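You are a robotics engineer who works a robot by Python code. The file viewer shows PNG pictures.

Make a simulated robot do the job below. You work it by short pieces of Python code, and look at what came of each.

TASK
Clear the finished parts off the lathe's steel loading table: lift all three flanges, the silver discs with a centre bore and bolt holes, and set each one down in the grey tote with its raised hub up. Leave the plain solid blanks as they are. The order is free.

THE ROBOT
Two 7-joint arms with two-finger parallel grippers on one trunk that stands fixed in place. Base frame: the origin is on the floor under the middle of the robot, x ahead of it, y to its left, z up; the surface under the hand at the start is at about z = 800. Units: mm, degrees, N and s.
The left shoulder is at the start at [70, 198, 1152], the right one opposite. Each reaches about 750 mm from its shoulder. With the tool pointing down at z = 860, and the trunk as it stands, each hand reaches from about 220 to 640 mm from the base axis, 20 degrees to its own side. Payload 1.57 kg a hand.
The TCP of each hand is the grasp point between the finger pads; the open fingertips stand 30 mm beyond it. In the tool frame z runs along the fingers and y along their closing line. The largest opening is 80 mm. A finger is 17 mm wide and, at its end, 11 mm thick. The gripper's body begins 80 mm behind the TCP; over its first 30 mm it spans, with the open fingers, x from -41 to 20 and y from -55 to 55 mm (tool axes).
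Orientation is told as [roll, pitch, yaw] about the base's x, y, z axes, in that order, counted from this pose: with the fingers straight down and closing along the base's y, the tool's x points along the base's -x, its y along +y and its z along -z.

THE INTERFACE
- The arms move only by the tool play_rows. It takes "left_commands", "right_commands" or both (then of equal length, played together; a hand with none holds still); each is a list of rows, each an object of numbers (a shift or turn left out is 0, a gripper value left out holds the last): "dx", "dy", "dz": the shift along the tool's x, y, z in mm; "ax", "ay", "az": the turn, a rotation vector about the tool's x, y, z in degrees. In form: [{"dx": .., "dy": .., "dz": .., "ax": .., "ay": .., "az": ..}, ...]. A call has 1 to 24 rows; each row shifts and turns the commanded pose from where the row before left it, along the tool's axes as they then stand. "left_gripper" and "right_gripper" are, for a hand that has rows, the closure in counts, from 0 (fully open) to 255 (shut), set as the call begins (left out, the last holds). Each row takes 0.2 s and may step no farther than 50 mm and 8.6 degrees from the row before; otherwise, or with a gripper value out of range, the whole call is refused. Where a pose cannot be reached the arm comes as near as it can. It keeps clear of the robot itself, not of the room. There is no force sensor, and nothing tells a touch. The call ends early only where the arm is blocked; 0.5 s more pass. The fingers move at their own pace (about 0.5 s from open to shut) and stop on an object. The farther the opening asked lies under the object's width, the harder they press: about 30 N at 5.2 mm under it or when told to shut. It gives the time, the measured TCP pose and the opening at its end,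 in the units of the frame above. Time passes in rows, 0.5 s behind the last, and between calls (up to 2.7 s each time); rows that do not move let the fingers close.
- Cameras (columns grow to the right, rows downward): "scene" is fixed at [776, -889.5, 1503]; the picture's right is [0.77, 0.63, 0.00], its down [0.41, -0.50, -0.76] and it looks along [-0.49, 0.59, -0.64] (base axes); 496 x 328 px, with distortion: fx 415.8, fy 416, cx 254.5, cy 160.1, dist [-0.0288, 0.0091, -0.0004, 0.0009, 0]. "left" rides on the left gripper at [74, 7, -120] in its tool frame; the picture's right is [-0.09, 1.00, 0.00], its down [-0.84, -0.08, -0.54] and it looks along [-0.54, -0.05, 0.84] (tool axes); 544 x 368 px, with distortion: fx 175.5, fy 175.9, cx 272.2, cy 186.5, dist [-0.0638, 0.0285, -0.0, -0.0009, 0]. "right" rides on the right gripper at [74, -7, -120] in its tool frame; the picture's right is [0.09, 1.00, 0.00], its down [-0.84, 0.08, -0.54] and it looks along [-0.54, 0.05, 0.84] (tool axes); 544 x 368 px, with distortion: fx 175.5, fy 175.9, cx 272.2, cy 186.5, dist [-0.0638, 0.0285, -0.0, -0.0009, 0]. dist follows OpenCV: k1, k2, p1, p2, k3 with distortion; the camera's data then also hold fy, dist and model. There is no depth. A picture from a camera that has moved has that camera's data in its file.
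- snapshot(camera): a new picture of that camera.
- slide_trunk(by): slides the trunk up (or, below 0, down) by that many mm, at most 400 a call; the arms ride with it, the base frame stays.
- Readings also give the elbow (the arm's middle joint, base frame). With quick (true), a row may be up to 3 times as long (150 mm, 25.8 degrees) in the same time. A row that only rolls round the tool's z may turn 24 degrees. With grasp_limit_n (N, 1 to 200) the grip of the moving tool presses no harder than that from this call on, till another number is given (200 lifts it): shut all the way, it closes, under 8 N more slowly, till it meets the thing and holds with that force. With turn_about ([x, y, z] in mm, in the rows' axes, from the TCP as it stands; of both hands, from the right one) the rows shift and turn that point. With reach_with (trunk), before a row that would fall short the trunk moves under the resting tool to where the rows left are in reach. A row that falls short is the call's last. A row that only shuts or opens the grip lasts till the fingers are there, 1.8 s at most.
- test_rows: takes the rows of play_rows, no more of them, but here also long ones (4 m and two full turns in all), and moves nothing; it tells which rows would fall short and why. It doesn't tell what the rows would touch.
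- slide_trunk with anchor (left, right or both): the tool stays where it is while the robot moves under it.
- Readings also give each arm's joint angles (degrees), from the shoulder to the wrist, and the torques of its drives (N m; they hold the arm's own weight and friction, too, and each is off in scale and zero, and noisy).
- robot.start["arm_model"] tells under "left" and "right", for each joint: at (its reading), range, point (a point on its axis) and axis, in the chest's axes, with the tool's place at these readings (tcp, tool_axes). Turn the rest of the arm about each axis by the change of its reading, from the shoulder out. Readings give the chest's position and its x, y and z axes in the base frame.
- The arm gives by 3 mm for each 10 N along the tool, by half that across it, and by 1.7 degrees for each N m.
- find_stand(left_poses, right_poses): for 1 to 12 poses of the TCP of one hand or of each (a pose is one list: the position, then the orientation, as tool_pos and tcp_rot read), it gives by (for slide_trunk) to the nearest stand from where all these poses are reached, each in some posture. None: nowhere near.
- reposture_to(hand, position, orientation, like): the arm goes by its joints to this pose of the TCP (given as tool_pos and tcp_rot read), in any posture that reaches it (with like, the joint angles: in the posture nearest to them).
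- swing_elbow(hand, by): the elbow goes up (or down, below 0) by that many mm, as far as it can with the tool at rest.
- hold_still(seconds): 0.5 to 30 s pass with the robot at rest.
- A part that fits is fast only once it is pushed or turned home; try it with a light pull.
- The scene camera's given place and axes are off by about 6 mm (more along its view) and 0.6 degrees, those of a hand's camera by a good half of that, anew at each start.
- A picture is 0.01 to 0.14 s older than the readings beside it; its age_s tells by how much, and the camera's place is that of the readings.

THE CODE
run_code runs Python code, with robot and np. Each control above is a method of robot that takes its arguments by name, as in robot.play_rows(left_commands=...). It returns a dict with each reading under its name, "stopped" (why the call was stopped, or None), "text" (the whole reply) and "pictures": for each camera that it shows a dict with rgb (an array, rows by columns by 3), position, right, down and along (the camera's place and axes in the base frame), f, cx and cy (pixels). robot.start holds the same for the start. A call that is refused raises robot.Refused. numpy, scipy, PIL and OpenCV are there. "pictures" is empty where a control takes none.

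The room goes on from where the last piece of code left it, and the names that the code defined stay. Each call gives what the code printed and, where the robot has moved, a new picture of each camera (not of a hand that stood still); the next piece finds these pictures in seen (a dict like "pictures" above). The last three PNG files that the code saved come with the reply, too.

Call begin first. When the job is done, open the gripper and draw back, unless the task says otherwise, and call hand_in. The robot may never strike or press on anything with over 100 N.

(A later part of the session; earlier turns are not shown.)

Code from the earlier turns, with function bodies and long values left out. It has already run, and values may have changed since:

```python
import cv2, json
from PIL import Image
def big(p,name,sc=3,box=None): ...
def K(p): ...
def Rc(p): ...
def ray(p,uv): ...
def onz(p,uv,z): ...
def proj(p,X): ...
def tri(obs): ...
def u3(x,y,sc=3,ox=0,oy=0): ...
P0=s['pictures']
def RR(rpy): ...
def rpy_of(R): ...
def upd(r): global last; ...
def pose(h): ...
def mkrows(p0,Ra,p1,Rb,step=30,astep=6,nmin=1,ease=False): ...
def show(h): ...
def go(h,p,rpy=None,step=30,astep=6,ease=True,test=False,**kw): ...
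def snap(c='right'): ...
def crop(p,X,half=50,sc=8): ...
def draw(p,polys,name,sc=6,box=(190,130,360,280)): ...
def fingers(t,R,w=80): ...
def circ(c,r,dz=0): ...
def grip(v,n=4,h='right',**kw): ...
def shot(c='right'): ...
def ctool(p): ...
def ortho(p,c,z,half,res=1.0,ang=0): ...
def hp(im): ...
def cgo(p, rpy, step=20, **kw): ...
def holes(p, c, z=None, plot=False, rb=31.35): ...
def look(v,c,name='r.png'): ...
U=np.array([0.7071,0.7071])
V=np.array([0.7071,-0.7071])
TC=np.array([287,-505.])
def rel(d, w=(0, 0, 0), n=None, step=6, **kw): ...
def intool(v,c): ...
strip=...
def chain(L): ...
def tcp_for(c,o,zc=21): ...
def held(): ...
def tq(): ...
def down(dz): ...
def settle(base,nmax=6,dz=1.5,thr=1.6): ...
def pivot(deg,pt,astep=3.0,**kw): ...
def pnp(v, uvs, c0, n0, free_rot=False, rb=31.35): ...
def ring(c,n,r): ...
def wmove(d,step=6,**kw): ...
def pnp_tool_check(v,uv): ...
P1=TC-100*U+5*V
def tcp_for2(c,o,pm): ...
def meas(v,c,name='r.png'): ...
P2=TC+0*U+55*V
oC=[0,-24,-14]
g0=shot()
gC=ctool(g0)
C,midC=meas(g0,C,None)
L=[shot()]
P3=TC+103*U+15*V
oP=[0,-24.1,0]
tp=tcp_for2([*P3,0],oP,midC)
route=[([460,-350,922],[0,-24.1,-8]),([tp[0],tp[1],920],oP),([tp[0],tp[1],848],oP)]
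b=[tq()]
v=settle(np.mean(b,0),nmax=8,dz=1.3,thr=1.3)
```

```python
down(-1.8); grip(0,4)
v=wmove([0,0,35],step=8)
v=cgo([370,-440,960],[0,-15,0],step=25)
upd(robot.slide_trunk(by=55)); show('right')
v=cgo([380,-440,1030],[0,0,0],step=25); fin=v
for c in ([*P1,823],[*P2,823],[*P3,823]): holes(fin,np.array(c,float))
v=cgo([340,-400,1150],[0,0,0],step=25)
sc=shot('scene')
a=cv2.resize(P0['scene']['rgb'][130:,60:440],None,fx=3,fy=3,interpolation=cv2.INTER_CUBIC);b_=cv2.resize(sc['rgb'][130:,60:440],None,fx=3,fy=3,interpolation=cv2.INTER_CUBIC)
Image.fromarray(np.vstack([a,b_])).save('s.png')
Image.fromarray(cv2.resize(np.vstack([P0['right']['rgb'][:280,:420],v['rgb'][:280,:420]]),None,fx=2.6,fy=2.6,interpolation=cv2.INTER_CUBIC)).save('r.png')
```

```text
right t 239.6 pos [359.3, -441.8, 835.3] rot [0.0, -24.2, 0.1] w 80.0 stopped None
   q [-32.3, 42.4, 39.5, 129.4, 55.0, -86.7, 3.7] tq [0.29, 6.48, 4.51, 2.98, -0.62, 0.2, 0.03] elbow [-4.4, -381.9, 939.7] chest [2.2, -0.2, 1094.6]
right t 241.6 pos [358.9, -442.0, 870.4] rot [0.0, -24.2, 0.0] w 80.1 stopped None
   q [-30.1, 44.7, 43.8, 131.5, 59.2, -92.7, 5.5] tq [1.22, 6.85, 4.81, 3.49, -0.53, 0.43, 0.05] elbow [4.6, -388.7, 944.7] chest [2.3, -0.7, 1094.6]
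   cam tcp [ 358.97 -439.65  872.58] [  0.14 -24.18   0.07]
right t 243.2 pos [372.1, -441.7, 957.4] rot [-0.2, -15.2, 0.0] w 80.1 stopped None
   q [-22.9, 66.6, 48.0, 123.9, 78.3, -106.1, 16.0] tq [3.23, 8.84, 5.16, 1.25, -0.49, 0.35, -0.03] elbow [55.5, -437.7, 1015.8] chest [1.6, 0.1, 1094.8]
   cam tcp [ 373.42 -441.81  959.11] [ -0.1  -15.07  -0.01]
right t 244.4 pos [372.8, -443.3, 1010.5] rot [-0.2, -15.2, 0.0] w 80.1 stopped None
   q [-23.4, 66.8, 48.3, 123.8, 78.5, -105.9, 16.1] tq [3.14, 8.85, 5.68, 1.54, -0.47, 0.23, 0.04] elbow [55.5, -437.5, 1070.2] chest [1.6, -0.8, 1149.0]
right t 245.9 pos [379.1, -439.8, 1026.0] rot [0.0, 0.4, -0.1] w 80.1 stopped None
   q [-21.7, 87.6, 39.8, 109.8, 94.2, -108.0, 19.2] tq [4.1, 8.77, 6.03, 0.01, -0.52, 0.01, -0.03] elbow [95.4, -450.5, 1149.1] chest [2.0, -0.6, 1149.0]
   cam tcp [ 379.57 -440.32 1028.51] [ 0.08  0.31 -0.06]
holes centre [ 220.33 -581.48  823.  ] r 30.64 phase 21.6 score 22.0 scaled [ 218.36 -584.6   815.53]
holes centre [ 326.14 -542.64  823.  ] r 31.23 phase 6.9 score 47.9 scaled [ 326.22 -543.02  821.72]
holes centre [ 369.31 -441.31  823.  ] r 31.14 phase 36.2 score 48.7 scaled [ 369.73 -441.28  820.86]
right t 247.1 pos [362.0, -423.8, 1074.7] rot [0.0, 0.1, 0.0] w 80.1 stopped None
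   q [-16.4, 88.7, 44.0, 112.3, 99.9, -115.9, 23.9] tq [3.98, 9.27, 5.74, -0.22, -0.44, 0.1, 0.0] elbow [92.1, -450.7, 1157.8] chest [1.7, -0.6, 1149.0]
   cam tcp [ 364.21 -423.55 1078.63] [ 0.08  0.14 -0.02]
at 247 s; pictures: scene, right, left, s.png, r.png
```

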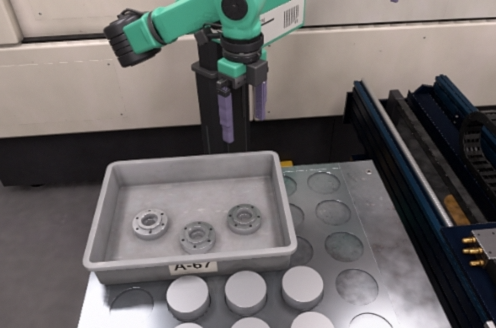

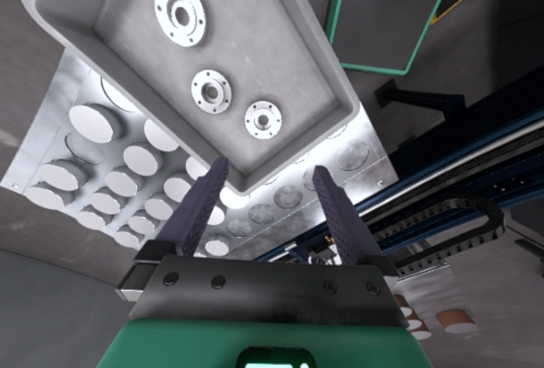

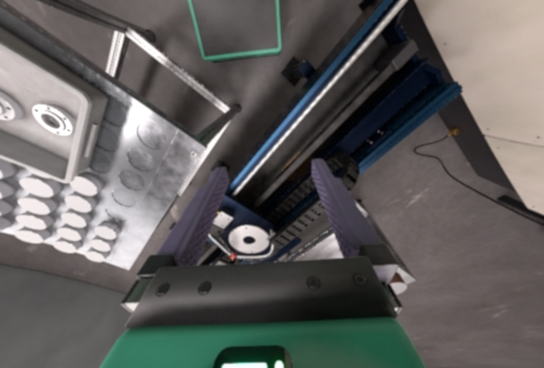

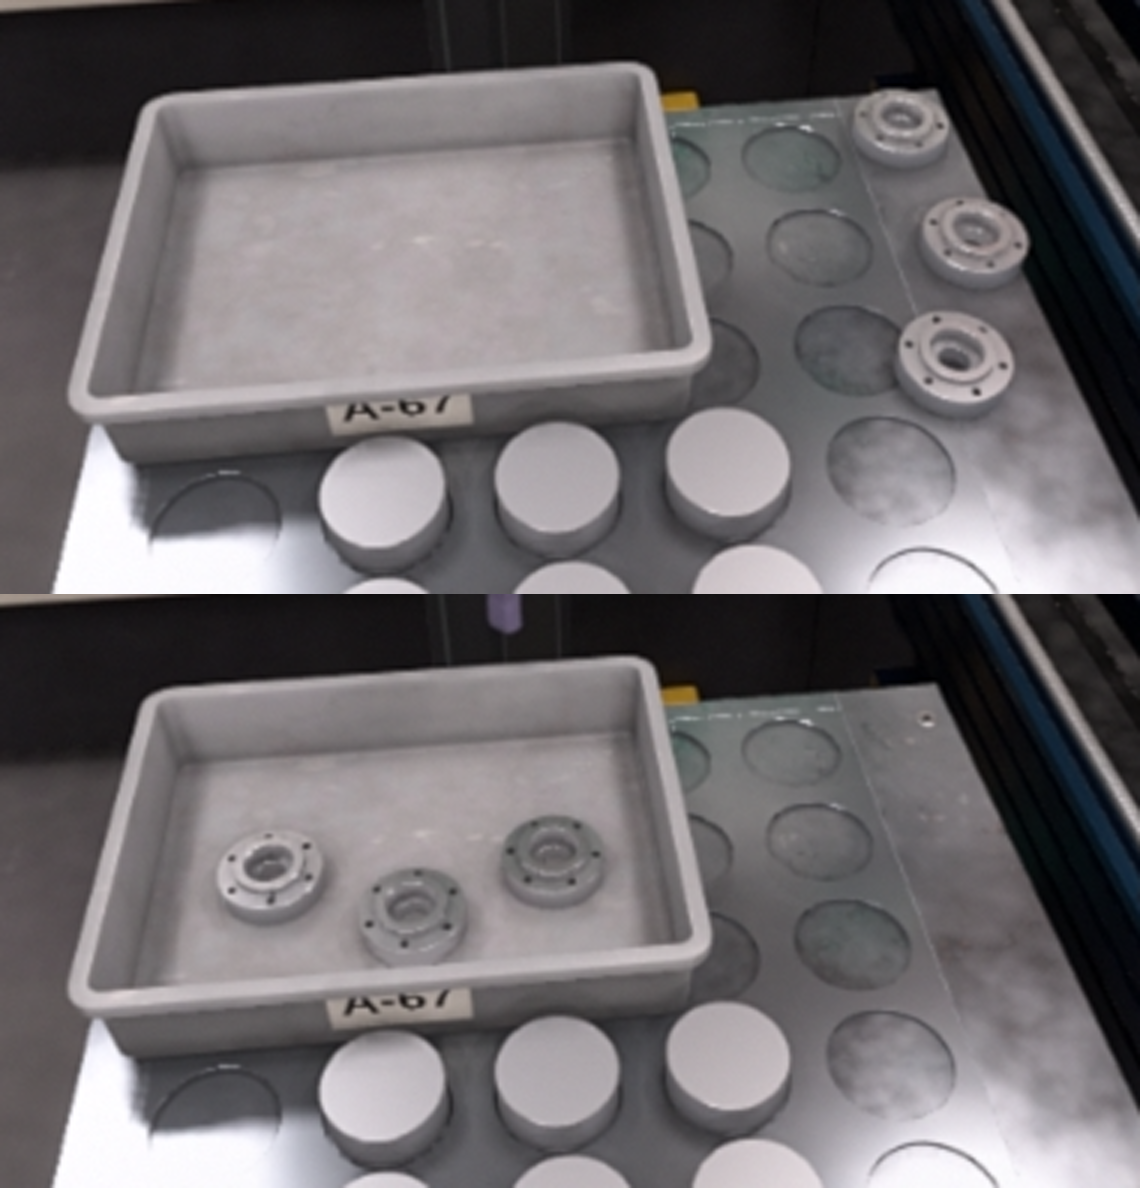

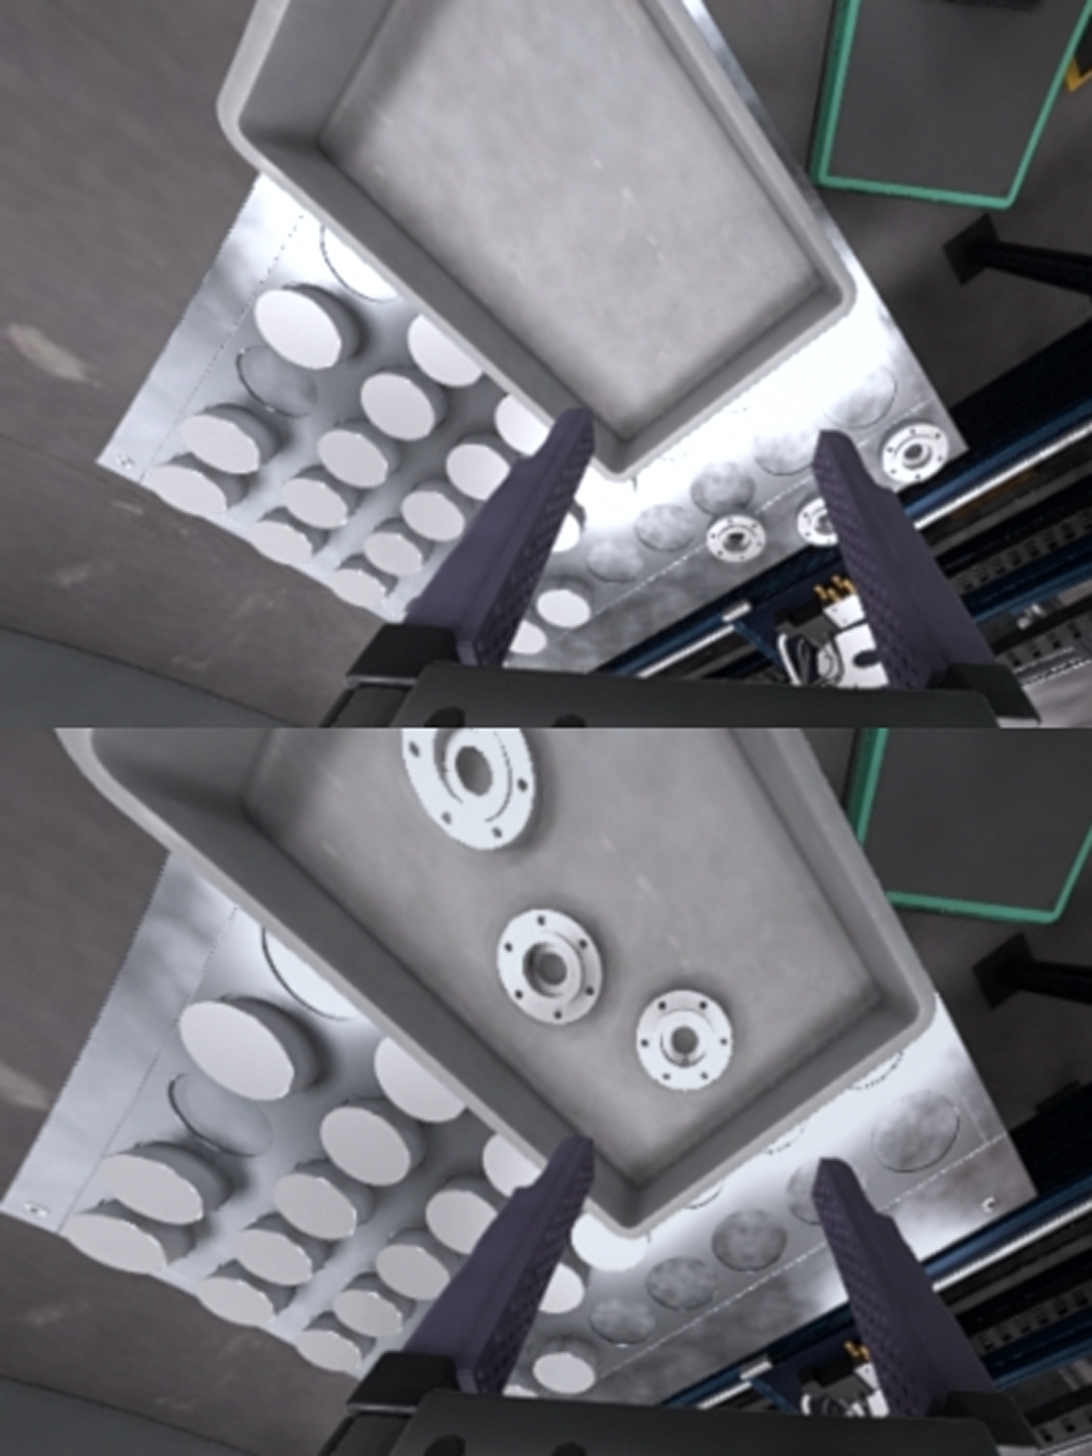

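Request:
hand_in()

```text
Handed in.
```

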